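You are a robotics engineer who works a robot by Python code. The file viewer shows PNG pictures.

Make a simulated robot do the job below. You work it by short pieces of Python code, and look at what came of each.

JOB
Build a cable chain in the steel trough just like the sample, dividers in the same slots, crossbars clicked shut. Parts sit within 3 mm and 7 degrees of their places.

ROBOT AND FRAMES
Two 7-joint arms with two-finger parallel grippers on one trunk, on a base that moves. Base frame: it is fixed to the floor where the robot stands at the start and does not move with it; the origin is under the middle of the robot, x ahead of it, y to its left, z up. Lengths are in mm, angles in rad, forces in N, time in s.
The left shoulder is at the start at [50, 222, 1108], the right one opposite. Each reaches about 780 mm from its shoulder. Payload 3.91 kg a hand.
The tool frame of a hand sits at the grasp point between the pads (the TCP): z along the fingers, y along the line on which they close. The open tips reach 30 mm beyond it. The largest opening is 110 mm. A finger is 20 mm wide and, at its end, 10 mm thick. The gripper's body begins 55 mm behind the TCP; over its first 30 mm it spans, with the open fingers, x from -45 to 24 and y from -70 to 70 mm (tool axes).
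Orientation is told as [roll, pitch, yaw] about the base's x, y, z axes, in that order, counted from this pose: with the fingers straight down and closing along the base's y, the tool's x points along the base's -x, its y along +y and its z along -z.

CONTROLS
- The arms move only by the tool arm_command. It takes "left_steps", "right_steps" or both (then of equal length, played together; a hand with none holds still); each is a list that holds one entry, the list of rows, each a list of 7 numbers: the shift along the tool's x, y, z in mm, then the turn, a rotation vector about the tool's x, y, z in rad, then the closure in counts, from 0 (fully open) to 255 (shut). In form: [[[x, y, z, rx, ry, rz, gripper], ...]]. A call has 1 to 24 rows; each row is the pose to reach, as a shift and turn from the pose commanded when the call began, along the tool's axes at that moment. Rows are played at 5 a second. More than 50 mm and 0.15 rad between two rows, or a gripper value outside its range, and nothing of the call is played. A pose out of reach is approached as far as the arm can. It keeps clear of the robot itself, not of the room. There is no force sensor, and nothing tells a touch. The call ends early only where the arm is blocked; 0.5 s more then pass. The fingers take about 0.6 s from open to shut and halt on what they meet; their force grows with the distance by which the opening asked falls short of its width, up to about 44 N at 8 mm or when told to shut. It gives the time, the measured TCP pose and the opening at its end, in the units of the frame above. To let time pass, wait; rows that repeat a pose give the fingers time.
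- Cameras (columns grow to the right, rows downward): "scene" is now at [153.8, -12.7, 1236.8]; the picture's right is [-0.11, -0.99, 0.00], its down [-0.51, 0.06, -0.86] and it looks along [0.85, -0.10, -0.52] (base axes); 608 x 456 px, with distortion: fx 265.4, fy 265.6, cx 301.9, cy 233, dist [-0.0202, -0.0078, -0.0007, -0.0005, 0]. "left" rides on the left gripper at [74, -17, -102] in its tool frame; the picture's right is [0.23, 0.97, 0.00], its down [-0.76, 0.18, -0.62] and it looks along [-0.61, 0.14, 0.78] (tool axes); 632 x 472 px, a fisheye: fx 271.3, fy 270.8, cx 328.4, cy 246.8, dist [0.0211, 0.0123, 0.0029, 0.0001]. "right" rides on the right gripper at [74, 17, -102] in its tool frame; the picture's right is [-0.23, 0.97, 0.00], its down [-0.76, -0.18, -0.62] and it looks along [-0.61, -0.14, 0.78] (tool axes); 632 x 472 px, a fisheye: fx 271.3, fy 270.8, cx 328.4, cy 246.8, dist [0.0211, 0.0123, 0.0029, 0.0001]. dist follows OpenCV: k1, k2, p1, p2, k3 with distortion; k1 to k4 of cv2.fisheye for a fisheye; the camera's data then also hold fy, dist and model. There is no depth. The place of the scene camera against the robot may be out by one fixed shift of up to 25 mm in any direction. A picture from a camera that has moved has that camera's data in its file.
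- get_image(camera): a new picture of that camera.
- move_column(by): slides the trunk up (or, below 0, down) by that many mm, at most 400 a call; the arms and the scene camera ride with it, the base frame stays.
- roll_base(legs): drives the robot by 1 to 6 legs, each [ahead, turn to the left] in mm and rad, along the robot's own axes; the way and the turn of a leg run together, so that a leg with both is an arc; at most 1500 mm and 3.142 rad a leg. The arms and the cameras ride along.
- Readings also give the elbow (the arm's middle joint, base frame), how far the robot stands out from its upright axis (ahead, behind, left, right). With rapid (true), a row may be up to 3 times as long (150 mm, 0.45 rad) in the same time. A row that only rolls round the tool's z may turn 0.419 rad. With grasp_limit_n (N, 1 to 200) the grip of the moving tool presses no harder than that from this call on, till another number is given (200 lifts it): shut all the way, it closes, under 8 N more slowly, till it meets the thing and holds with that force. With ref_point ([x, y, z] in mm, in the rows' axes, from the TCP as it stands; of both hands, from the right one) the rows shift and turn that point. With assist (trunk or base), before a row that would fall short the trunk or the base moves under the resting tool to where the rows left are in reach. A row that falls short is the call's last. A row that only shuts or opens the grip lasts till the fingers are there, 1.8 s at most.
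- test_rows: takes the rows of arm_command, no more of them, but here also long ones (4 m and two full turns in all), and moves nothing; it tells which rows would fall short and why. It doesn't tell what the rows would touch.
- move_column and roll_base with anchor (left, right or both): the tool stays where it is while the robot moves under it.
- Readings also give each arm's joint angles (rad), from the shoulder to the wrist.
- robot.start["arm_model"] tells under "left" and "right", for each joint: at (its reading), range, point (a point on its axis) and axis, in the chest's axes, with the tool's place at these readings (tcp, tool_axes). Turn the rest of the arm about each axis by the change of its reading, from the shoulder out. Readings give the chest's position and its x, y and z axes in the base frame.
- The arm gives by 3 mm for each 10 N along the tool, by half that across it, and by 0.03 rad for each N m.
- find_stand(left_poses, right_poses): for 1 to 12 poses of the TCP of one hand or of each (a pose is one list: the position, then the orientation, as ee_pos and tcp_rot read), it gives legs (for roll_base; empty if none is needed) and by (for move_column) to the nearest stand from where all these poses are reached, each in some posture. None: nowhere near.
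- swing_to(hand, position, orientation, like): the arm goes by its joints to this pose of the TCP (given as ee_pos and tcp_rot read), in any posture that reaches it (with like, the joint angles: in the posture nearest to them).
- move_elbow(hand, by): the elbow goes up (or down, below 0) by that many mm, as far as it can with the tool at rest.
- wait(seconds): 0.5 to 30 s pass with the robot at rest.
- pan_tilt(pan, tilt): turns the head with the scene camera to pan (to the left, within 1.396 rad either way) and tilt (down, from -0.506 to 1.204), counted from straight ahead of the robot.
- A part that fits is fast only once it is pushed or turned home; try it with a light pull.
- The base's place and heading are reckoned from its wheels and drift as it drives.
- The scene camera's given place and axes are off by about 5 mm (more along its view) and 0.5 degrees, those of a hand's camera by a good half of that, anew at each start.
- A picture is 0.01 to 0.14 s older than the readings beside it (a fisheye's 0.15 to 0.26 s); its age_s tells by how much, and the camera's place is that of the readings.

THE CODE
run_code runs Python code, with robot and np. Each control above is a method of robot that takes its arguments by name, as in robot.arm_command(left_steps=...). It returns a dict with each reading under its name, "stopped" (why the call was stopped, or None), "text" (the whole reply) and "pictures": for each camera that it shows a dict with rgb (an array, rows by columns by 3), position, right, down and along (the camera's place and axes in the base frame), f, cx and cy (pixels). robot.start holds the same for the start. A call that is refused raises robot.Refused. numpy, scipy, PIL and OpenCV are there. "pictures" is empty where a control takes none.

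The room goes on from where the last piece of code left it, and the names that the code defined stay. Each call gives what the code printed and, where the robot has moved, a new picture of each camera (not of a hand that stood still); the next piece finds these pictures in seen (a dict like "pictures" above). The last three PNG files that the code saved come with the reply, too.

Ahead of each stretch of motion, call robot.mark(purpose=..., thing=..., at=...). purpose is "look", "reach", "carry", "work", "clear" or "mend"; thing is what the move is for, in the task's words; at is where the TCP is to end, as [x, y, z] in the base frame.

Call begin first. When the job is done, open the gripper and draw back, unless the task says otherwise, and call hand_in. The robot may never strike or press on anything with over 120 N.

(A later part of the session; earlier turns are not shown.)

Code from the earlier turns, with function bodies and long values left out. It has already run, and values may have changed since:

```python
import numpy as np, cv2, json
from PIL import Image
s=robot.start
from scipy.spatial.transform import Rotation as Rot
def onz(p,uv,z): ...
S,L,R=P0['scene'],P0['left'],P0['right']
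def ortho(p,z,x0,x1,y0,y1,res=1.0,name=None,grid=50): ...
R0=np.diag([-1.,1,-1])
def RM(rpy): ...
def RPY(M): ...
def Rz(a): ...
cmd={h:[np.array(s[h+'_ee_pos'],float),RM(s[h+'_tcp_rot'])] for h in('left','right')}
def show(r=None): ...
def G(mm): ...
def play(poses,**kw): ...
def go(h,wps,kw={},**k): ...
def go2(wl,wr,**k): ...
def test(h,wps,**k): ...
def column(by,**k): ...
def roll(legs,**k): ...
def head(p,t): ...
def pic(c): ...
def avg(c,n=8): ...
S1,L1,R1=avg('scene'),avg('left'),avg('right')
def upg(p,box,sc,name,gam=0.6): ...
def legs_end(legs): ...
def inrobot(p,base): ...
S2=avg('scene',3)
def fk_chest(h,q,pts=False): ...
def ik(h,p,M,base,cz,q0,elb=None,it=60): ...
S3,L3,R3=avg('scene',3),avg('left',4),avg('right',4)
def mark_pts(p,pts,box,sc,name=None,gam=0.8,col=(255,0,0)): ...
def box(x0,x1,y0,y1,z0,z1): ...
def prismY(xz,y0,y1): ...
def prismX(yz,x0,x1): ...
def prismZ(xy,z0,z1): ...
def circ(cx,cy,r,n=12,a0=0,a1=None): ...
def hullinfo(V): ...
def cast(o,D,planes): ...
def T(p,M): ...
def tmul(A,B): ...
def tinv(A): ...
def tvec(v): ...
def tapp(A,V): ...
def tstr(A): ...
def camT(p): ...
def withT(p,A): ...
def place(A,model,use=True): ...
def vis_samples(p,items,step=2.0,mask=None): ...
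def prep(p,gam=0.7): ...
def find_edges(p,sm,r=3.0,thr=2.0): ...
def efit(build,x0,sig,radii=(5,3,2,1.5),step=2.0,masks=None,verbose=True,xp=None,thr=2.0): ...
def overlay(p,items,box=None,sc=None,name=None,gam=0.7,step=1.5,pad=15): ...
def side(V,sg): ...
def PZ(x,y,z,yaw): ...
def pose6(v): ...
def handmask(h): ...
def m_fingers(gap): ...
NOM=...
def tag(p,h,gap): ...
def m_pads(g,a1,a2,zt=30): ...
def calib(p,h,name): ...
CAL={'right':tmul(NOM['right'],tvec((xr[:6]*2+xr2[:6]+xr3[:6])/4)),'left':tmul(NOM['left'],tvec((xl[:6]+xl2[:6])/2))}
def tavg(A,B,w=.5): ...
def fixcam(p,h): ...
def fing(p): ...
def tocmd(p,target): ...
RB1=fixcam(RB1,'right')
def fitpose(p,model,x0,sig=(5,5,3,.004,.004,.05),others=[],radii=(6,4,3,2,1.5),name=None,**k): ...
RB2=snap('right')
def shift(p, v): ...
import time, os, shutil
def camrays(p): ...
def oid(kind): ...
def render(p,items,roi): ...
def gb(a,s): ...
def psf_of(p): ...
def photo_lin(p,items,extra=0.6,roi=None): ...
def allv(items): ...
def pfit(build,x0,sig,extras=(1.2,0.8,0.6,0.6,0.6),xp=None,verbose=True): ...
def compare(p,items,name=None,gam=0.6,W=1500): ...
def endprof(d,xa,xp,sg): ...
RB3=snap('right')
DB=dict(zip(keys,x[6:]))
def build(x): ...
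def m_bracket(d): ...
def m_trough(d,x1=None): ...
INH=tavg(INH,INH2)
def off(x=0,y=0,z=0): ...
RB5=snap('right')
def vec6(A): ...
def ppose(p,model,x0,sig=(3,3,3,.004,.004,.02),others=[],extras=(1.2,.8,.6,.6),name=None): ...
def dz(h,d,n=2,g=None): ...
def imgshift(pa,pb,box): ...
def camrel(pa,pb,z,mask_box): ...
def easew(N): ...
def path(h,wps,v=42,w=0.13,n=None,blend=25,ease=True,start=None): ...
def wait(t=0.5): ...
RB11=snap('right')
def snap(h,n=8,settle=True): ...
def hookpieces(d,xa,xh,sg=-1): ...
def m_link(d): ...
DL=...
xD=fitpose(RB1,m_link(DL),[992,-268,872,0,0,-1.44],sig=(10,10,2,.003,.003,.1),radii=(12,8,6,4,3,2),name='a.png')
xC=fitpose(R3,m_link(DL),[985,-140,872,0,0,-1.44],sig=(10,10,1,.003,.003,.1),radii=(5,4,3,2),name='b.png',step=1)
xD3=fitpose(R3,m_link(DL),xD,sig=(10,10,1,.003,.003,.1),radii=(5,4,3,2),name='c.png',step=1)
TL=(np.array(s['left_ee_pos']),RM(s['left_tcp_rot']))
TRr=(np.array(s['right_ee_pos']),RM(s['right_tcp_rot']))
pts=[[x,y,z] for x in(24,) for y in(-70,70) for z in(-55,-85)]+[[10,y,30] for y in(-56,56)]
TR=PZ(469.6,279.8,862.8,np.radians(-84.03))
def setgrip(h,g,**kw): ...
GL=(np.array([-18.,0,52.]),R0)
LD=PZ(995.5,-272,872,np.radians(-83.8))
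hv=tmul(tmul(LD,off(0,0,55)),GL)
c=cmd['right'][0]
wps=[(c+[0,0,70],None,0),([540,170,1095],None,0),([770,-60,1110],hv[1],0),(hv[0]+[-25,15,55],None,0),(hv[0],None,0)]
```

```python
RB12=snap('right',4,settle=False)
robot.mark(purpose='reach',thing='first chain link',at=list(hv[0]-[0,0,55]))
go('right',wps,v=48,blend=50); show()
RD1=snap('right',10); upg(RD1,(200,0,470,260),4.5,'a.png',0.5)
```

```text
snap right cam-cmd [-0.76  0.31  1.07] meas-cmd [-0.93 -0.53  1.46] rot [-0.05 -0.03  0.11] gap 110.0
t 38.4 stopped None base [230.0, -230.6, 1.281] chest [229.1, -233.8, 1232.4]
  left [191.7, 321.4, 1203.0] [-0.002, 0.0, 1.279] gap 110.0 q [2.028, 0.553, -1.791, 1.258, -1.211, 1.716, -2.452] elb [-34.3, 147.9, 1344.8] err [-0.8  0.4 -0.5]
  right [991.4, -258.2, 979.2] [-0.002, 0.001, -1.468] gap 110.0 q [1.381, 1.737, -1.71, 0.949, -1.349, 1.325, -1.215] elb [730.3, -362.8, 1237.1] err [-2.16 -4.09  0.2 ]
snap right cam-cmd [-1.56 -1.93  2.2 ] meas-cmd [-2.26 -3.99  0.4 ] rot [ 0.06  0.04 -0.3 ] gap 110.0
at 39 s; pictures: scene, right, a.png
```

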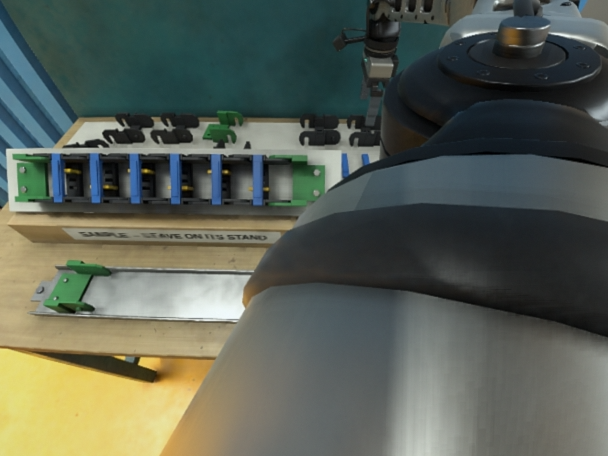

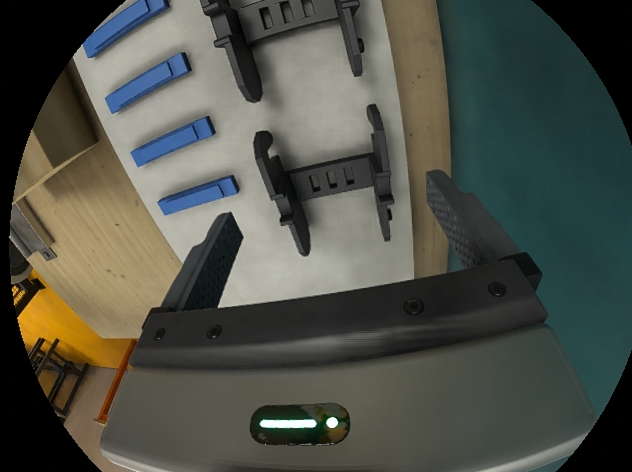

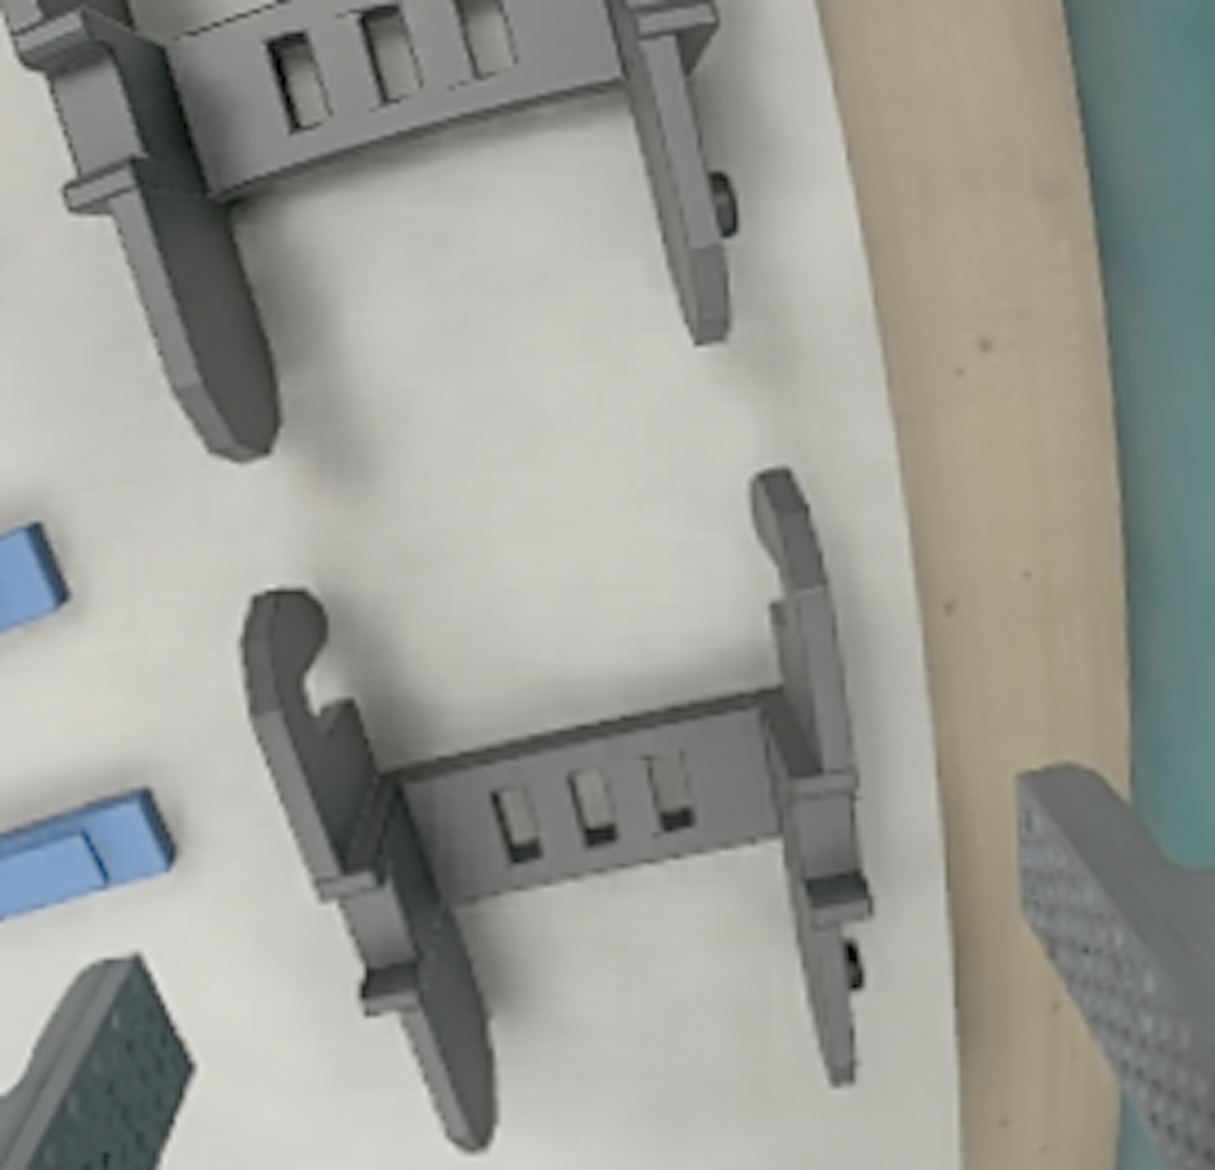

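```python
def endprof(d,xa,xp,sg):
    return [(xa,d['z0']),(xp+d['e0'],d['z0']),(xp+d['e1'],d['f1']),(xp+d['e2'],d['f2']),(xp+d['e3'],d['f3']),(xp+d['e4'],d['z1']),(xa,d['z1'])]
EP=dict(z0=0.7,z1=42.5,e0=2,e1=15,f1=6.5,e2=21,f2=21,e3=16,f3=36,e4=4)
def hookpieces(d,xa,xh,sg=-1):
    zc,s_=d['zc'],d['sw']/2; zb,zt=d['hz0'],d['hz1']; X=lambda u:xh+sg*u; su=zc+d['su']
    a=[(xa,zb),(X(-d['sm']),zb),(X(-s_),d['sz']),(X(-s_),zt),(xa,zt)]
    zq=zt+(d['k3']-zt)*(s_-d['g4'])/(d['g3']-d['g4'])
    b=[(X(-s_),su),(X(s_),su),(X(s_),zq),(X(d['g4']),zt),(X(-s_),zt)]
    c=[(X(s_),zq),(X(s_),d['sz2']),(X(d['g0']),d['k0']),(X(d['g1']),d['k1']),(X(d['g2']),d['k2']),(X(d['g3']),d['k3'])]
    return a,b,c
HP=dict(hz0=0.3,hz1=43,sw=12,sm=7.5,sz=10,sz2=12,su=6,g4=0,g3=15,k3=36,g2=21,k2=21,g1=16,k1=8,g0=8,k0=3)
def m_link(d):
    m=[(box(-d['fb'],d['fb'],-d['wi'],d['wi'],0,d['tf']),'s')]
    for k in(-1,0,1): m.append((box(-d['sl'],d['sl'],k*d['sp']-d['sy'],k*d['sp']+d['sy'],d['tf']-.5,d['tf']+.02),'sh'))
    for sg in(1,-1):
        nw,c,Hn,Hl=d['nw'],d['c'],d['Hn'],d['Hl']
        lug=[(nw,Hn),(c,Hn),(c,Hl),(nw+d['lc'],Hl),(nw,Hl-d['lz'])]
        P=[box(-c,c,d['wi'],d['wo'],0,Hn),prismY(lug,d['wi'],d['wo']),prismY([(-x,z) for x,z in lug],d['wi'],d['wo']),
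           prismY(endprof(d,c,d['xp'],1),d['wi'],d['wm']),prismY(circ(d['xp'],d['zc'],d['rp'],12),d['wm'],d['wp'])]
        P+=[prismY(pr,d['wh'],d['wo']) for pr in hookpieces(d,-c,-d['xh'])]
        m+=[(side(V,sg),'s') for V in P]
    return m
DL=dict(fb=13,wi=32.8,tf=8,sl=7.5,sp=14.5,sy=3.3,nw=9,wo=42.9,Hn=36,c=13,Hl=45,lc=1.2,lz=2,xp=35,xh=35,wm=37.3,wh=38.2,zc=21.3,rp=5.5,wp=42,**EP,**HP); kL=list(DL)
ML=m_link(DL)
tag(R3,'right',110); tag(L1,'left',110)
inst=[(RD1,[995.5,-272,872,0,0,-1.46]),(RD1,[983,-143,872,0,0,-1.47]),(RB3,list(xD)),(R3,list(xC)),(R3,list(xD3)),(L1,[940,358,872,0,0,-1.52]),(L1,[955,225,872,0,0,-1.5]),(L1,[805,415,872,0,0,1.95]),(L1,[835,38,872,0,0,0.0]),(S2,[975,-168,872,0,0,-1.5]),(S2,[985,-298,872,0,0,-1.5]),(S2,[950,225,872,0,0,-1.5])]
ini=[];ims=[]
for p,x0 in inst:
    near=p is RD1 or p is RB3
    x=fitpose(p,ML,x0,sig=(10,10,2,.003,.003,.1),radii=(10,6,4,3,2) if near else (6,4,3,2),step=2 if near else 1); ini.append(x)
    im=overlay(p,place(pose6(x),ML)+fing(p),pad=5,step=2.5 if near else 1.5); ims.append(cv2.resize(im,(380,380),interpolation=cv2.INTER_AREA))
Image.fromarray(np.vstack([np.hstack(ims[i:i+4]) for i in(0,4,8)])).save('a.png')
```

```text
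n 820 med|e| 0.41 inl 0.65
 pose [ 992.78 -273.94  870.33] [ -0.12  -0.34 -83.79] sd [0.06 0.09 0.16] [0.1  0.12 0.06]
n 564 med|e| 0.41 inl 0.65
 pose [ 978.68 -141.76  870.51] [  0.11   0.05 -84.03] sd [0.06 0.07 0.19] [0.1  0.12 0.07]
n 362 med|e| 0.36 inl 0.64
 pose [ 995.76 -271.21  872.01] [ -0.56   0.37 -83.7 ] sd [0.16 0.07 0.24] [0.08 0.12 0.09]
n 507 med|e| 0.31 inl 0.72
 pose [ 984.49 -145.95  869.7 ] [ -0.23  -0.05 -84.  ] sd [1.63 0.36 1.32] [0.15 0.16 0.24]
n 488 med|e| 0.32 inl 0.71
 pose [ 998.69 -276.49  869.33] [ -0.26   0.15 -84.2 ] sd [1.65 0.68 1.32] [0.15 0.16 0.24]
n 650 med|e| 0.40 inl 0.63
 pose [934.27 357.43 864.77] [ -0.03  -0.04 -85.68] sd [0.75 0.37 1.01] [0.14 0.15 0.17]
n 398 med|e| 0.61 inl 0.49
 pose [952.77 226.33 874.32] [ -0.02  -0.01 -85.06] sd [1.12 0.19 1.41] [0.16 0.16 0.3 ]
n 674 med|e| 0.44 inl 0.62
 pose [800.24 416.37 866.  ] [ -0.08  -0.01 109.59] sd [0.42 0.46 0.99] [0.14 0.15 0.15]
n 586 med|e| 0.37 inl 0.68
 pose [836.    42.19 865.83] [ 0.01 -0.05 -1.29] sd [0.47 0.46 0.98] [0.15 0.16 0.18]
n 547 med|e| 0.37 inl 0.67
 pose [ 976.8  -172.81  872.83] [ -0.04   0.04 -85.51] sd [1.76 0.5  1.07] [0.14 0.15 0.21]
n 539 med|e| 0.39 inl 0.68
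 pose [ 986.71 -304.44  872.99] [ -0.03  -0.07 -85.58] sd [1.76 0.82 1.05] [0.14 0.15 0.22]
n 529 med|e| 0.32 inl 0.73
 pose [946.59 223.52 871.35] [ -0.06   0.02 -85.2 ] sd [1.7  0.59 1.08] [0.15 0.15 0.2 ]
at 39 s; pictures: a.png
```

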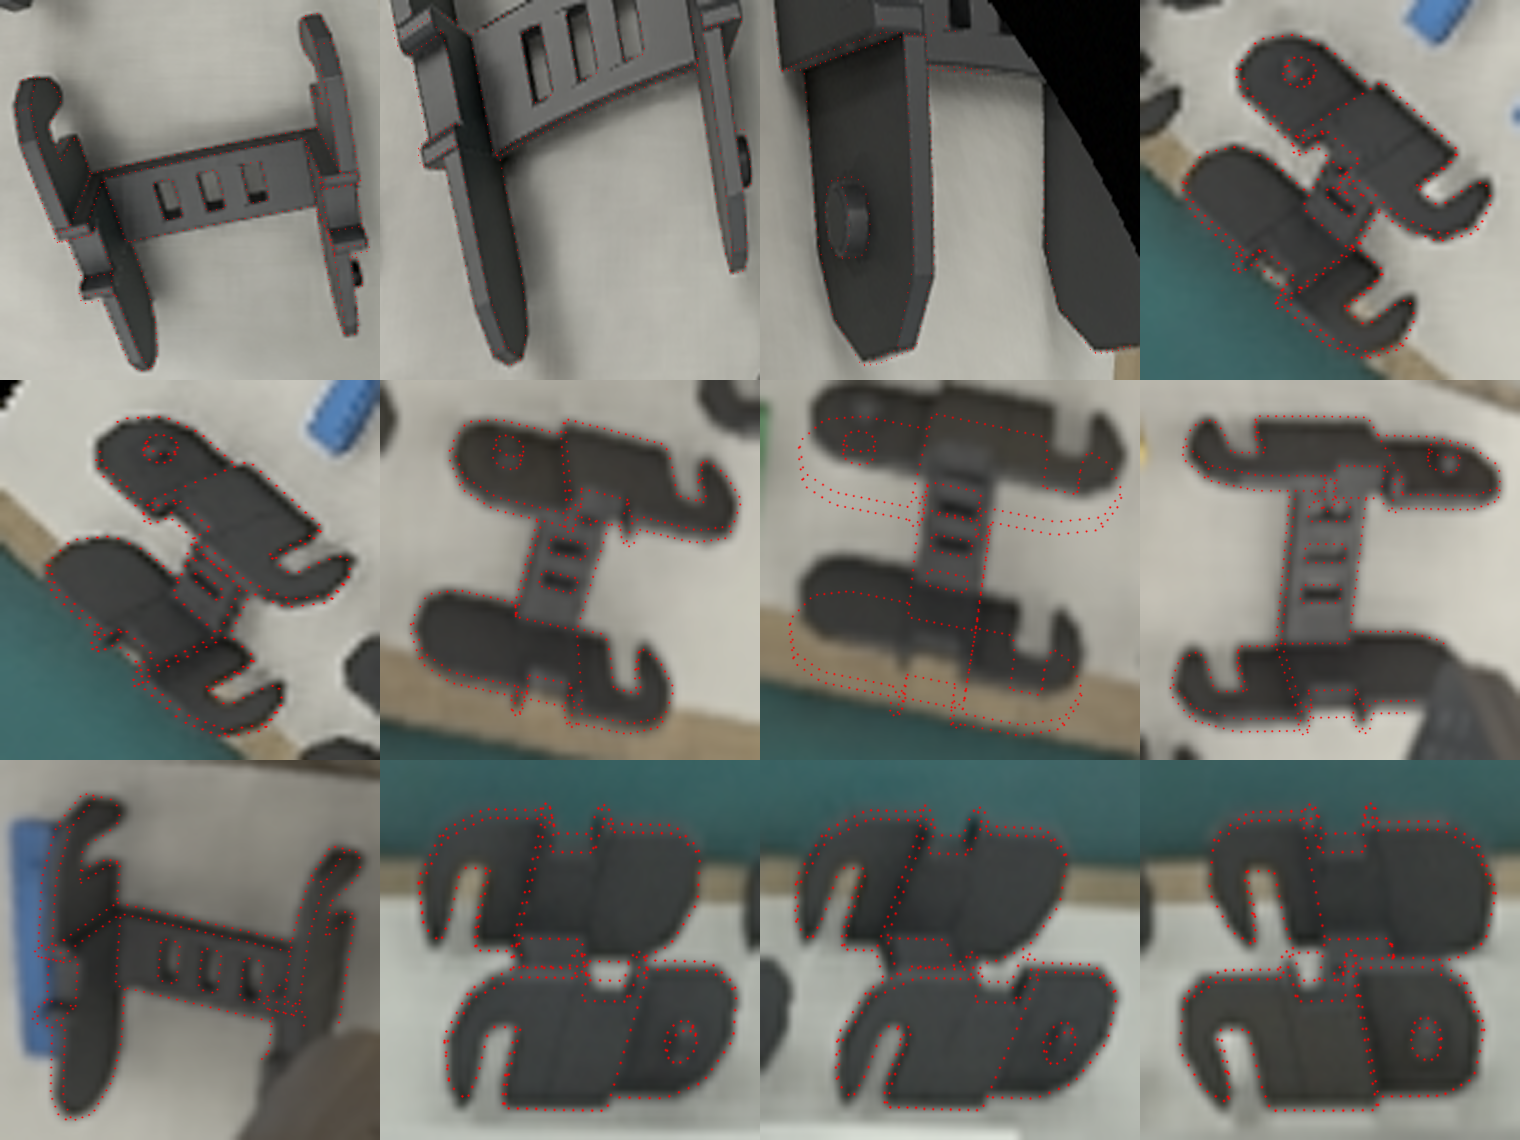

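```python
use=[0,1,2,3,4,5,7,8,9,10,11]; nv=len(use)
def build(x):
    m=m_link(dict(zip(kL,x[6*nv:])))
    return [(inst[i][0],place(pose6(x[6*j:6*j+6]),m)+fing(inst[i][0])) for j,i in enumerate(use)]
sg=[.02 if k in('wo',) else .3 if k in('lc','lz') else 1.2 for k in kL]
x0=np.r_[np.concatenate([ini[i] for i in use]),[DL[k] for k in kL]]
for j in range(nv): x0[6*j+3:6*j+5]=0
t=time.time()
x,sd=pfit(build,x0,[6,6,6,.005,.005,.03]*nv+sg,extras=(1.2,.8,.6,.6,.6)); print(time.time()-t)
print(x[:6*nv].reshape(-1,6)*[1,1,1,57.3,57.3,57.3]); print({k:(round(a,1),round(b,1)) for k,a,b in zip(kL,x[6*nv:].tolist(),sd[6*nv:].tolist())})
V=build(x); compare(*V[0],name='a.png'); compare(*V[2],name='b.png'); compare(*V[8],name='c.png'); xl6=x.copy()
```

```text
pfit n 26887 rms/sig 0.44 cost 0.399 last step/sd 1.3
21.07857584953308
[[ 992.8  -273.6   870.7    -0.18   -0.16  -83.84]
 [ 978.56 -141.61  870.6     0.13    0.25  -83.82]
 [ 996.17 -270.73  871.53   -0.09    0.03  -83.8 ]
 [ 992.57 -148.04  862.81   -0.06    0.01  -83.89]
 [1006.6  -280.07  862.78    0.01   -0.09  -83.87]
 [ 937.35  358.67  860.53    0.34   -0.17  -85.44]
 [ 802.19  418.96  860.71   -0.33    0.09  109.38]
 [ 837.92   40.42  860.94   -0.25   -0.19   -1.58]
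 [ 977.68 -173.3   872.5     0.53   -0.14  -85.23]
 [ 989.02 -305.8   871.84    0.55   -0.07  -85.28]
 [ 948.64  224.06  870.43    0.37   -0.06  -85.53]]
{'fb': (13.1, 0.0), 'wi': (32.8, 0.0), 'tf': (9.3, 0.1), 'sl': (7.5, 0.1), 'sp': (14.1, 0.1), 'sy': (3.4, 0.0), 'nw': (8.9, 0.1), 'wo': (42.9, 0.0), 'Hn': (34.8, 0.2), 'c': (13.1, 0.1), 'Hl': (43.3, 0.2), 'lc': (1.3, 0.1), 'lz': (1.5, 0.2), 'xp': (35.9, 0.1), 'xh': (35.8, 0.1), 'wm': (37.2, 0.0), 'wh': (37.9, 0.0), 'zc': (21.0, 0.2), 'rp': (5.1, 0.1), 'wp': (42.2, 0.1), 'z0': (0.0, 0.1), 'z1': (43.0, 0.1), 'e0': (5.8, 0.3), 'e1': (16.0, 0.2), 'f1': (6.8, 0.3), 'e2': (20.2, 0.1), 'f2': (21.5, 0.3), 'e3': (16.1, 0.1), 'f3': (35.8, 0.2), 'e4': (5.8, 0.1), 'hz0': (0.1, 0.2), 'hz1': (43.0, 0.2), 'sw': (10.7, 0.2), 'sm': (7.0, 0.2), 'sz': (9.7, 1.0), 'sz2': (11.4, 1.1), 'su': (6.1, 0.3), 'g4': (3.9, 0.5), 'g3': (15.7, 0.2), 'k3': (36.1, 0.4), 'g2': (20.1, 0.1), 'k2': (21.1, 0.5), 'g1': (15.4, 0.3), 'k1': (5.1, 0.7), 'g0': (6.7, 0.3), 'k0': (-0.9, 0.5)}
at 39 s; pictures: a.png, b.png, c.png
```

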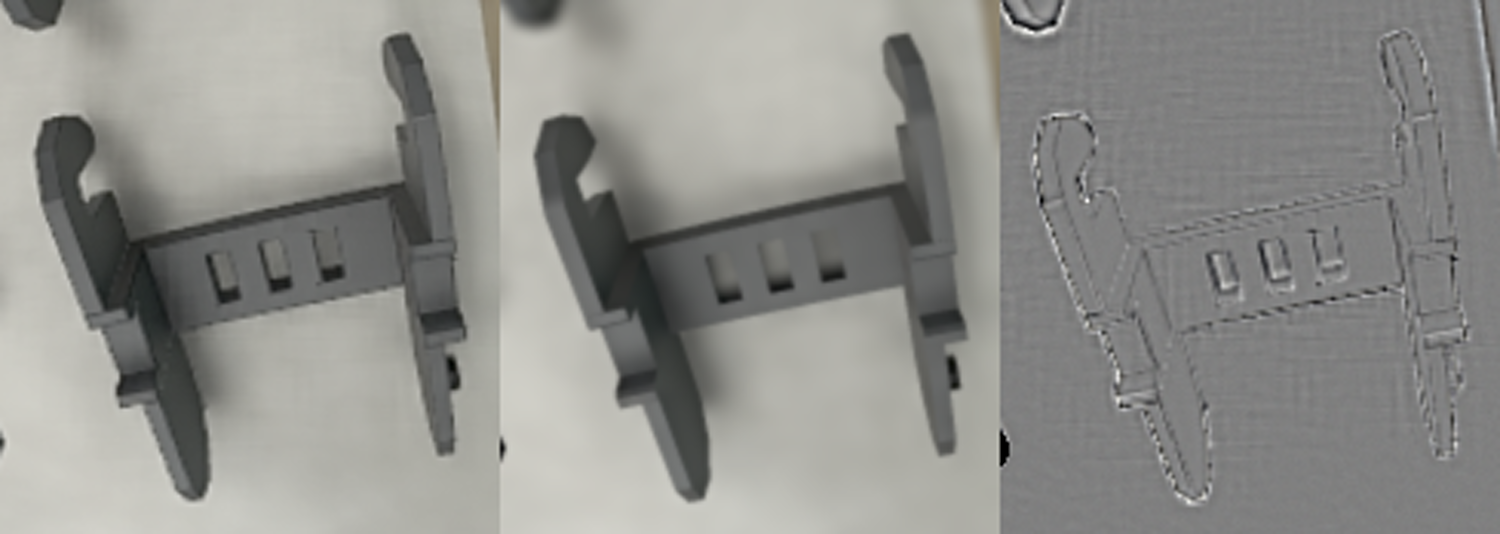

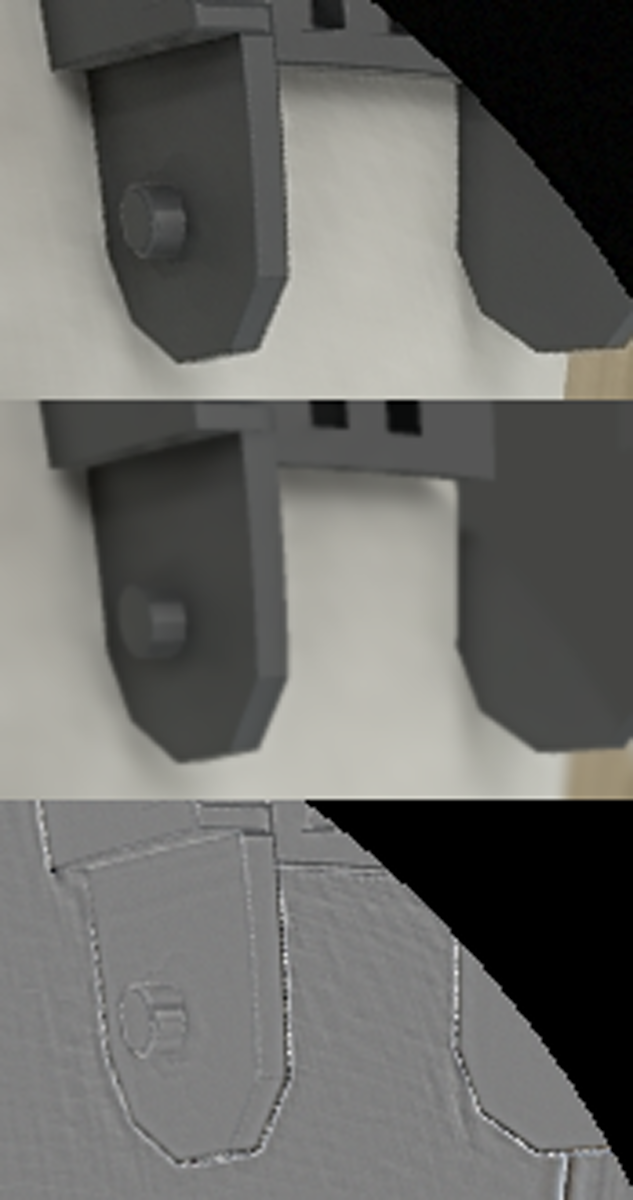

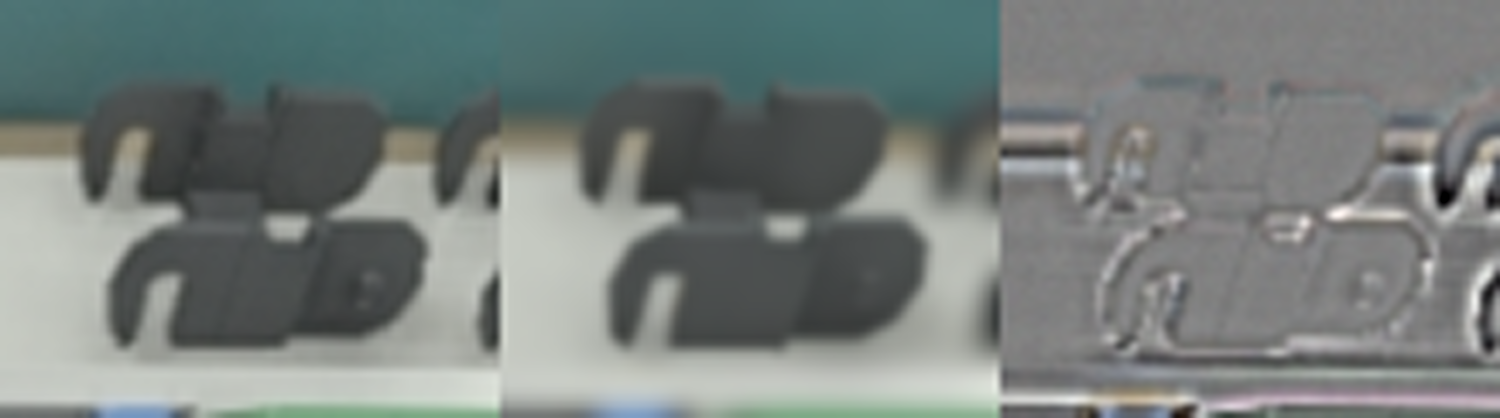

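```python
DL=dict(zip(kL,xl6[6*nv:])); DB.update(z0=0.1,z1=43.3,e0=5.8,e1=16,f1=6.8,e2=20.2,f2=21.5,e3=16.1,f3=35.8,e4=5.8,rp=5.1)
def m_pads2(g,a):
    return [(side(np.array([[a,g,30],[-a,g,30],[-a,g,-60],[a,g,-60]]),sg),'c') for sg in(1,-1)]
def build(x):
    out=[]
    for p,hold in((RD1,0),(RB2,0),(RB3,1),(RB5,1),(RB11,1)):
        TC=tmul(camT(p),tinv(tmul(NOM['right'],tvec(x[:6]))))
        oc=place(tmul(p['tcp'],INH),m_bracket(DB),False) if hold else [(box(0,1,0,1,0,1),'o')]
        out.append((p,place(TC,m_pads2(p['gap']/2+x[6],x[7]))+oc))
    return out
x,sd=efit(build,[0.4,.6,.4,0,0.003,-.002,1.3,9.8],[3,3,3,.005,.005,.005,2,.5],radii=(3,2,1.5,1.5),step=1.5,thr=1.0); print(x,np.degrees(x[3:6]),sd)
overlay(*build(x)[2],name='a.png',gam=.5)
```

```text
n 1111 med|e| 0.11 inl 0.95
[ 0.1   0.67  0.31 -0.    0.01 -0.    1.22  9.77] [-0.04  0.32 -0.13] [0.14 0.19 0.35 0.   0.   0.   0.12 0.04]
at 39 s; pictures: a.png
```

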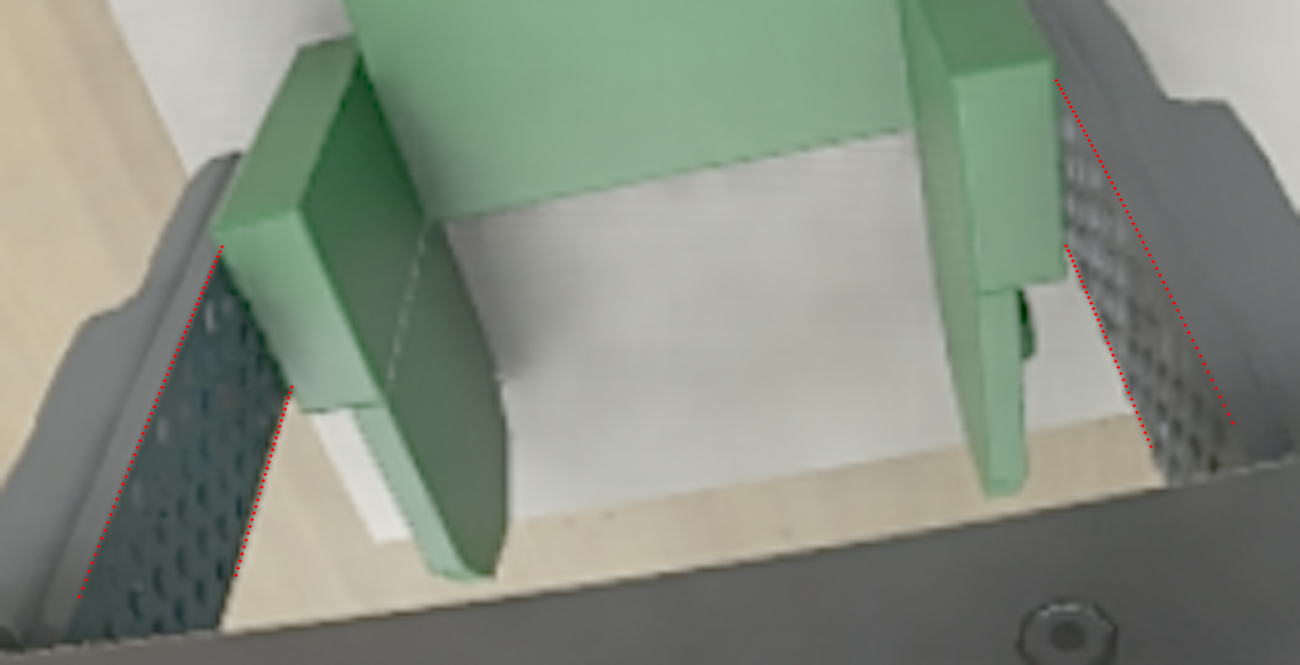

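```python
CAL['right']=tmul(NOM['right'],tvec(x[:6]))
def recal(p): 
    q=withT(p,tmul(p['tcp'],CAL[p['hand']])); return q
RD1=recal(RD1); RB12=recal(RB12)
DL={k:v*0.99 for k,v in DL.items()}; DB={k:v*0.99 for k,v in DB.items()}; DL.update(k0=0.1,z0=0.1,hz0=0.1,xh=35.5,xp=35.5); PITCH=71.0
ML=m_link(DL); MB=m_bracket(DB)
xD=ppose(RD1,ML,xl6[0:6]+[0,0,2,0,0,0],sig=(3,3,3,.002,.002,.02)); xC=ppose(RD1,ML,xl6[6:12]+[0,0,2,0,0,0],sig=(3,3,3,.002,.002,.02))
xb0=ppose(RB12,MB,vec6(TR),sig=(3,3,3,.003,.003,.02))
GL=(np.array([-18.,0,51.]),R0)
tg=tocmd(RD1,tmul(PZ(*xD[:3],xD[5]),GL)); print(tg[0],RPY(tg[1]),test('right',[(tg[0],tg[1],0)]))
robot.mark(purpose='reach',thing='first chain link',at=list(tg[0]))
go('right',[(tg[0],tg[1],G(104))],v=30); setgrip('right',255); show()
RD2=snap('right',6)
def inhand(p,model,A0,name=None,wide=False,others=[]):
    x=vec6(tmul(p['tcp'],A0))
    if wide: x=fitpose(p,model,x,sig=(3,3,3,.02,.02,.02),radii=(5,3,2),others=others)
    x=ppose(p,model,x,sig=(3,3,3,.02,.02,.02),name=name,others=others); A=tmul(tinv(p['tcp']),pose6(x)); print(' in hand',tstr(A)); return A
INH=inhand(RD2,ML,tinv(GL),'a.png',True)
```

```text
pfit n 6031 rms/sig 0.44 cost 0.404 last step/sd 0.2
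 ppose [ 993.   -272.56  872.84] [ -0.14  -0.16 -83.72] sd [0.03 0.04 0.07] [0.05 0.07 0.03]
pfit n 4228 rms/sig 0.56 cost 0.628 last step/sd 0.1
 ppose [ 978.65 -141.89  872.84] [  0.2    0.29 -83.7 ] sd [0.03 0.04 0.09] [0.06 0.08 0.04]
pfit n 5169 rms/sig 0.58 cost 0.540 last step/sd 0.2
 ppose [469.63 279.99 864.68] [ -0.09  -0.1  -83.92] sd [0.02 0.03 0.06] [0.05 0.07 0.03]
[ 992.94 -251.71  922.54] [ 0.   -0.   -1.46] every row is in reach
t 40.7 stopped None base [230.0, -230.6, 1.281] chest [229.2, -233.8, 1232.4]
  left [191.7, 321.4, 1203.0] [-0.002, 0.0, 1.279] gap 110.0 q [2.028, 0.552, -1.791, 1.258, -1.211, 1.716, -2.452] elb [-34.3, 147.9, 1344.8] err [-0.8  0.4 -0.5]
  right [990.0, -255.0, 924.0] [0.001, -0.004, -1.459] gap 83.5 q [1.299, 1.646, -1.897, 0.874, -1.147, 1.138, -1.276] elb [740.5, -340.6, 1228.0] err [-2.94 -3.29  1.46]
snap right cam-cmd [-1.8  -2.91  4.  ] meas-cmd [-2.94 -3.29  1.46] rot [-0.24 -0.06 -0.17] gap 83.5
n 966 med|e| 0.27 inl 0.76
 pose [ 992.56 -273.13  874.37] [  0.07  -0.5  -83.59] sd [0.04 0.06 0.08] [0.08 0.1  0.05]
pfit n 7129 rms/sig 0.46 cost 0.422 last step/sd 0.0
 ppose [ 992.58 -273.09  874.44] [  0.08  -0.47 -83.62] sd [0.02 0.03 0.04] [0.05 0.06 0.02]
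 in hand [-18.11  -0.1   50.93] rpy(deg) [-179.98    0.16 -179.98]
at 41 s; pictures: scene, right, a.png
```

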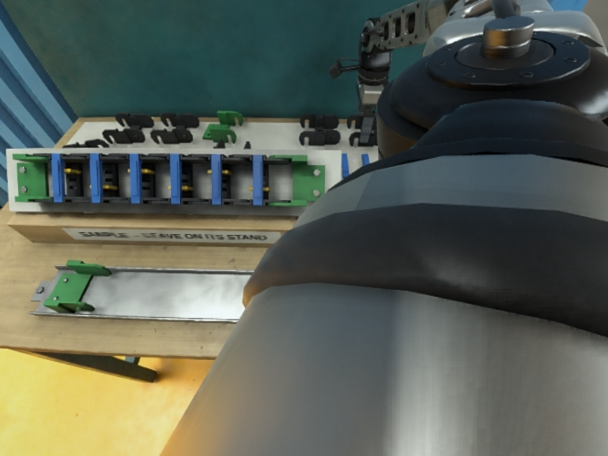

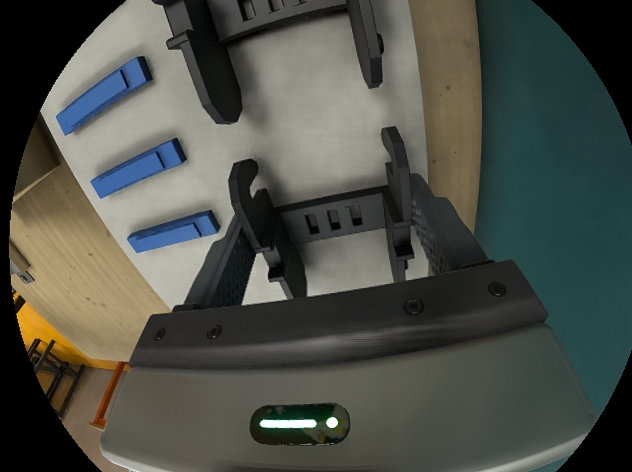

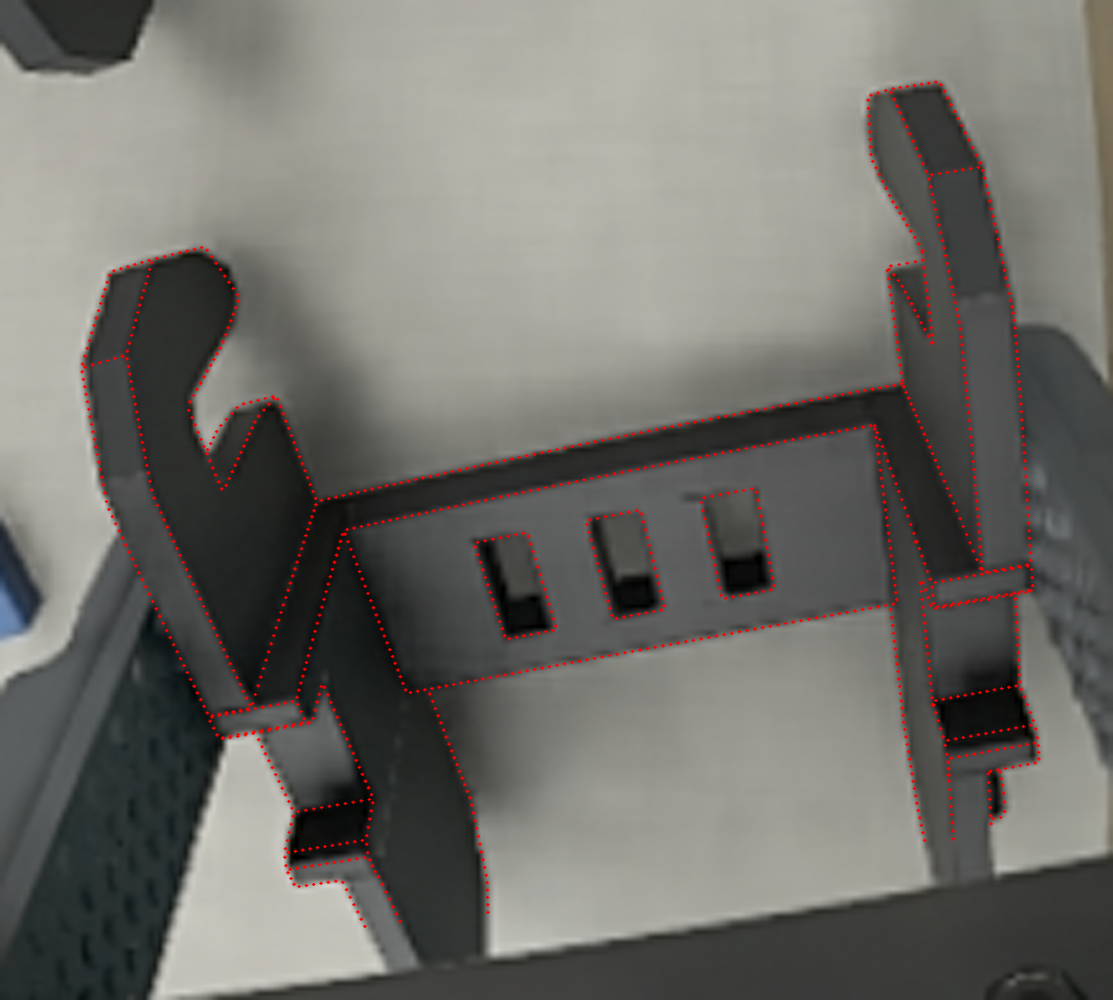

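```python
BR=PZ(*xb0[:3],xb0[5]); X1=DB['xp']+DL['xh']
def lpose(k): return tmul(BR,off(X1+PITCH*(k-1)))
def carry_wps(h,hov,via,zup=1130,lift=70):
    c=cmd[h][0]
    return [(c+[0,0,lift],None,None)]+[(v,hov[1] if i else None,None) for i,v in enumerate(via)]+[(hov[0]+[6,-6,70],hov[1],None),(hov[0],None,None)]
hov=tocmd(RB12,tmul(tmul(lpose(1),off(0,0,50)),tinv(INH))); print(hov[0],RPY(hov[1]))
wps=carry_wps('right',hov,[[920,-205,1090],[770,-70,1130],[560,120,1120]])
print(len(path('right',wps,v=48,blend=50)),test('right',wps,v=48,blend=50))
robot.mark(purpose='carry',thing='first chain link',at=list(hov[0]-[0,0,50]))
go('right',wps,v=48,blend=50); show()
RD3=snap('right')
def relfit(p,held,A0,tgt,T0,name='a.png',others=[],wide=True):
    """fit the held part and the target part in one picture"""
    xh=vec6(tmul(p['tcp'],A0)); xt=vec6(T0)
    if wide: xt=fitpose(p,tgt,xt,sig=(3,3,2,.003,.003,.01),radii=(5,3,2),others=place(pose6(xh),held,False)+others,verbose=False)
    b=lambda x:[(p,place(pose6(x[:6]),held,'A')+place(pose6(x[6:]),tgt,'B')+others+fing(p))]
    xp=np.r_[xh,vec6(T0)]
    x,sd=pfit(b,np.r_[xh,xt],[2,1,2,.01,.03,.01,3,3,3,.004,.004,.01],extras=(1.0,.7,.6,.6),xp=xp)
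    H_,T_=pose6(x[:6]),pose6(x[6:]); A=tmul(tinv(p['tcp']),H_)
    print(' in hand',tstr(A)); print(' target ',tstr(T_),'sd',sd[6:9]); print(' held in target',tstr(tmul(tinv(T_),H_)))
    if name: overlay(*b(x)[0],name=name,step=2.2,gam=.6)
    return A,H_,T_
A,H_,T_=relfit(RD3,ML,INH,MB,BR); print('want',X1)
```

```text
[479.31 198.11 964.4 ] [-0.    0.   -1.47]
21 every row is in reach
t 45.8 stopped None base [230.0, -230.6, 1.281] chest [228.2, -233.7, 1235.1]
  left [191.8, 321.4, 1203.0] [-0.002, 0.0, 1.279] gap 110.0 q [2.032, 0.553, -1.805, 1.264, -1.204, 1.703, -2.452] elb [-31.5, 149.0, 1348.4] err [-0.7  0.4 -0.5]
  right [477.6, 196.9, 967.2] [0.002, 0.003, -1.465] gap 83.5 q [1.33, 0.494, -1.484, 1.508, -1.782, 1.529, 0.606] elb [649.7, -32.2, 1171.7] err [-1.71 -1.21  2.8 ]
snap right cam-cmd [0.82 0.25 2.05] meas-cmd [-1.71 -1.41  2.8 ] rot [-0.14 -0.03  0.18] gap 83.5
 pose [470.32 281.13 864.48] [ -0.13   0.19 -83.86] sd [0.06 0.05 0.16] [0.09 0.12 0.06]
pfit n 11544 rms/sig 0.53 cost 0.581 last step/sd 0.1
 in hand [-17.86  -0.11  50.99] rpy(deg) [ 179.89    0.08 -179.95]
 target  [470.35 281.11 864.97] rpy(deg) [ -0.17   0.65 -83.92] sd [0.03 0.03 0.08]
 held in target [101.23  -0.65  52.  ] rpy(deg) [ 0.03 -0.66  0.04]
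want 100.4354646734164
at 46 s; pictures: scene, right, a.png
```

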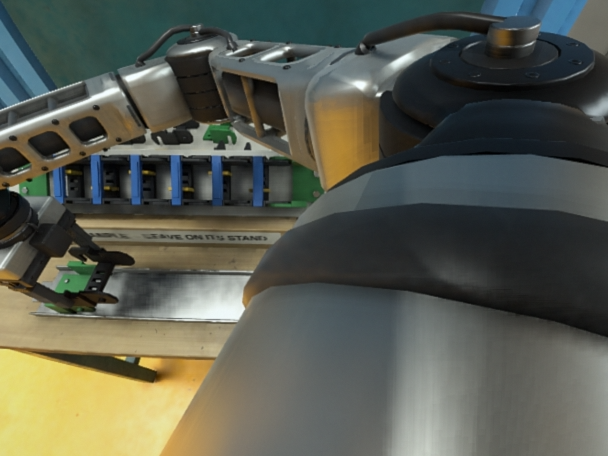

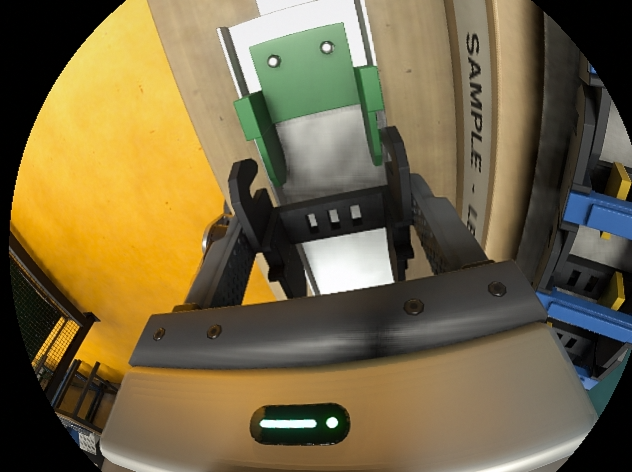

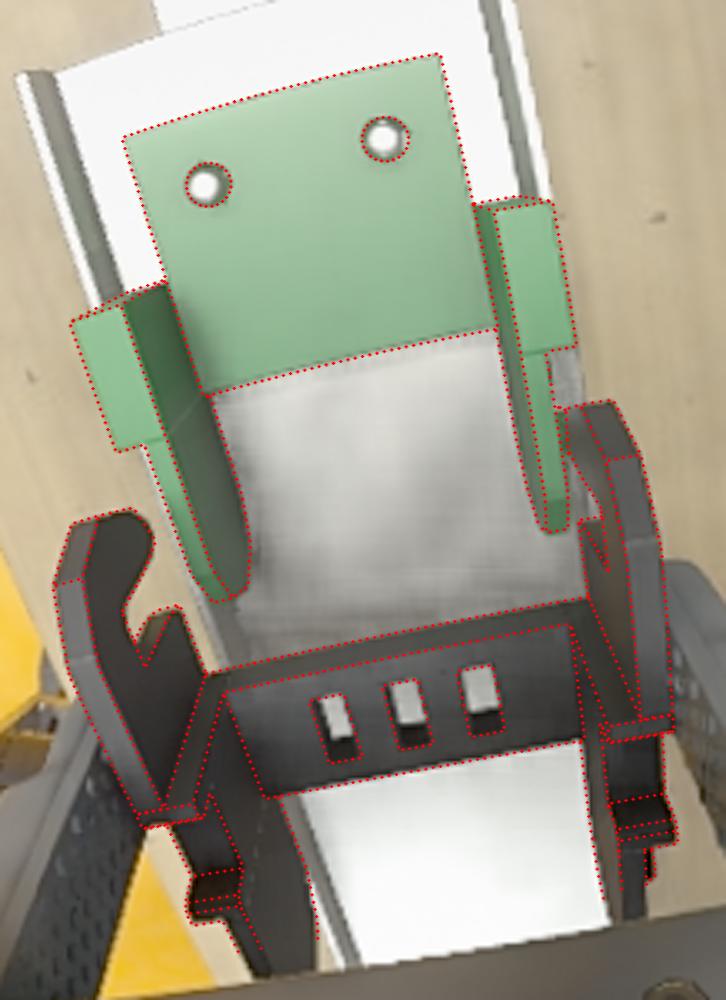

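```python
def yawof(A): return Rot.from_matrix(A[1]).as_euler('xyz')[2]
def nextpose(T_,xp,xh=None,yaw=None):
    piv=tapp(T_,[xp,0,DL['zc']]); M=Rz(yawof(T_) if yaw is None else yaw)
    return (piv+M@np.array([DL['xh'] if xh is None else xh,0,-DL['zc']]),M)
N1=nextpose(T_,DB['xp']); print(tstr(tmul(tinv(N1),H_)))
ta=tocmd(RD3,tmul(tmul(N1,off(0,0,46)),tinv(A))); tb=tocmd(RD3,tmul(tmul(N1,off(0,0,31)),tinv(A)))
play({'right':[(ta[0],ta[1],255),(ta[0]-[0,0,5],ta[1],255),(tb[0],tb[1],255)]}); 
RD4=snap('right'); A,H_,T_=relfit(RD4,ML,A,MB,T_); N1=nextpose(T_,DB['xp']); print('offset',tstr(tmul(tinv(N1),H_)))
```

```text
[ 1.14 -0.55 51.59] rpy(deg) [-0.14 -0.01  0.04]
snap right cam-cmd [-0.44 -1.1   1.61] meas-cmd [-1.43 -1.58  1.08] rot [-0.2   0.06 -0.27] gap 83.5
 pose [469.4  280.62 864.76] [ -0.14   0.69 -83.5 ] sd [0.05 0.05 0.12] [0.08 0.1  0.05]
pfit n 11691 rms/sig 0.51 cost 0.536 last step/sd 0.1
 in hand [-17.82  -0.05  50.94] rpy(deg) [ 179.97    0.04 -179.96]
 target  [469.43 280.62 864.89] rpy(deg) [ -0.13   0.75 -83.51] sd [0.02 0.02 0.06]
 held in target [100.6   -0.49  30.65] rpy(deg) [ 0.12 -0.77 -0.85]
offset [ 0.29 -0.47 30.18] rpy(deg) [-0.02 -0.02 -0.85]
at 48 s; pictures: scene, right, a.png
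```

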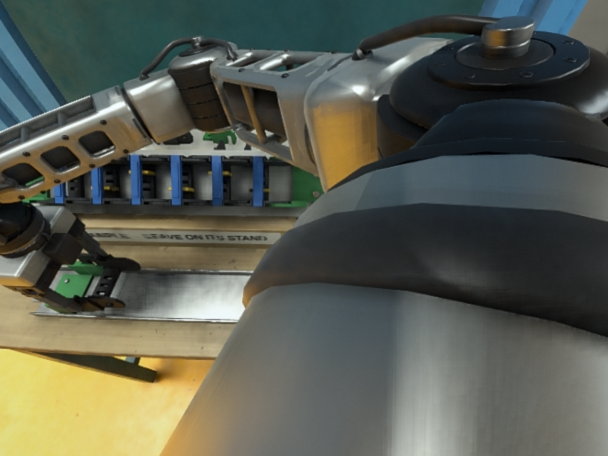

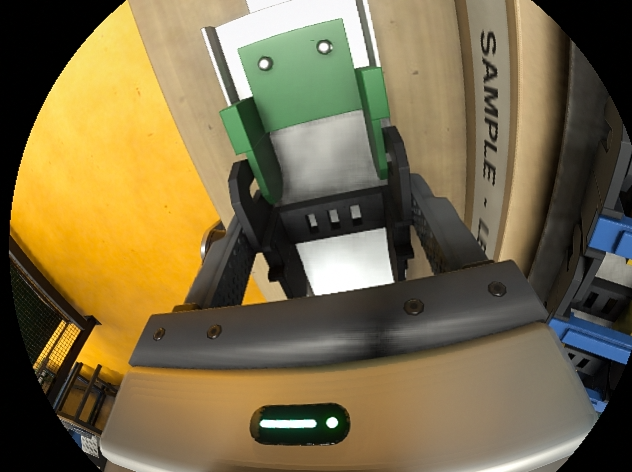

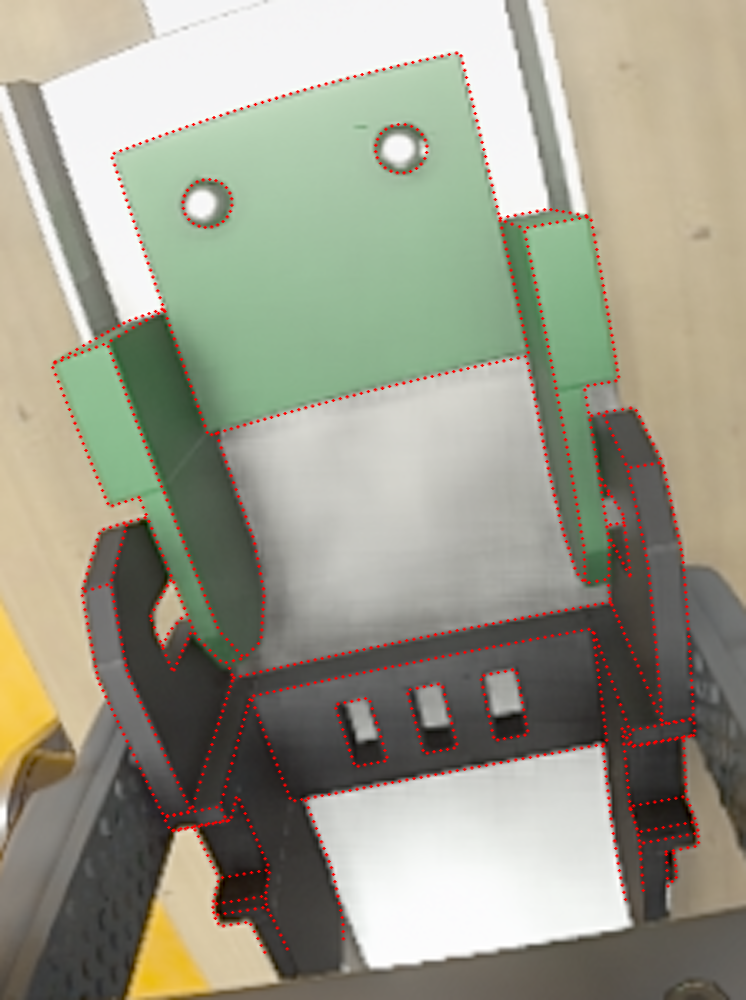

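```python
YT=np.radians(-83.95)
N1=nextpose(T_,DB['xp'],yaw=YT); N1=(np.r_[N1[0][:2],864.5],N1[1])
ta=tocmd(RD4,tmul(tmul(N1,off(0,0,20)),tinv(A))); tb=tocmd(RD4,tmul(tmul(N1,off(0,0,-8)),tinv(A))); print(tb[0]-cmd['right'][0])
robot.mark(purpose='work',thing='press the first link onto the pins',at=list(tb[0]))
go('right',[(ta[0],ta[1],255),(tb[0],tb[1],255)],n=6,blend=0)
RD5=snap('right'); A5,H_,T_=relfit(RD5,ML,A,MB,T_); print('offset',tstr(tmul(tinv(nextpose(T_,DB['xp'])),H_)))
```

```text
[  0.02   0.28 -37.71]
snap right cam-cmd [-0.83 -0.37 10.83] meas-cmd [-1.05 -0.56 10.49] rot [-0.22  0.02 -0.21] gap 83.5
 pose [469.91 281.49 865.75] [ -0.22   0.75 -83.87] sd [0.04 0.04 0.08] [0.07 0.08 0.04]
pfit n 11348 rms/sig 0.56 cost 0.550 last step/sd 0.1
 in hand [-17.75   0.01  50.77] rpy(deg) [-179.98    0.14 -179.95]
 target  [469.95 281.49 865.91] rpy(deg) [ -0.19   0.71 -83.86] sd [0.02 0.02 0.04]
 held in target [100.58  -0.04   1.32] rpy(deg) [ 0.28 -0.82 -0.05]
offset [-0.1  -0.11  0.89] rpy(deg) [ 0.09 -0.12 -0.05]
at 50 s; pictures: scene, right, a.png
```

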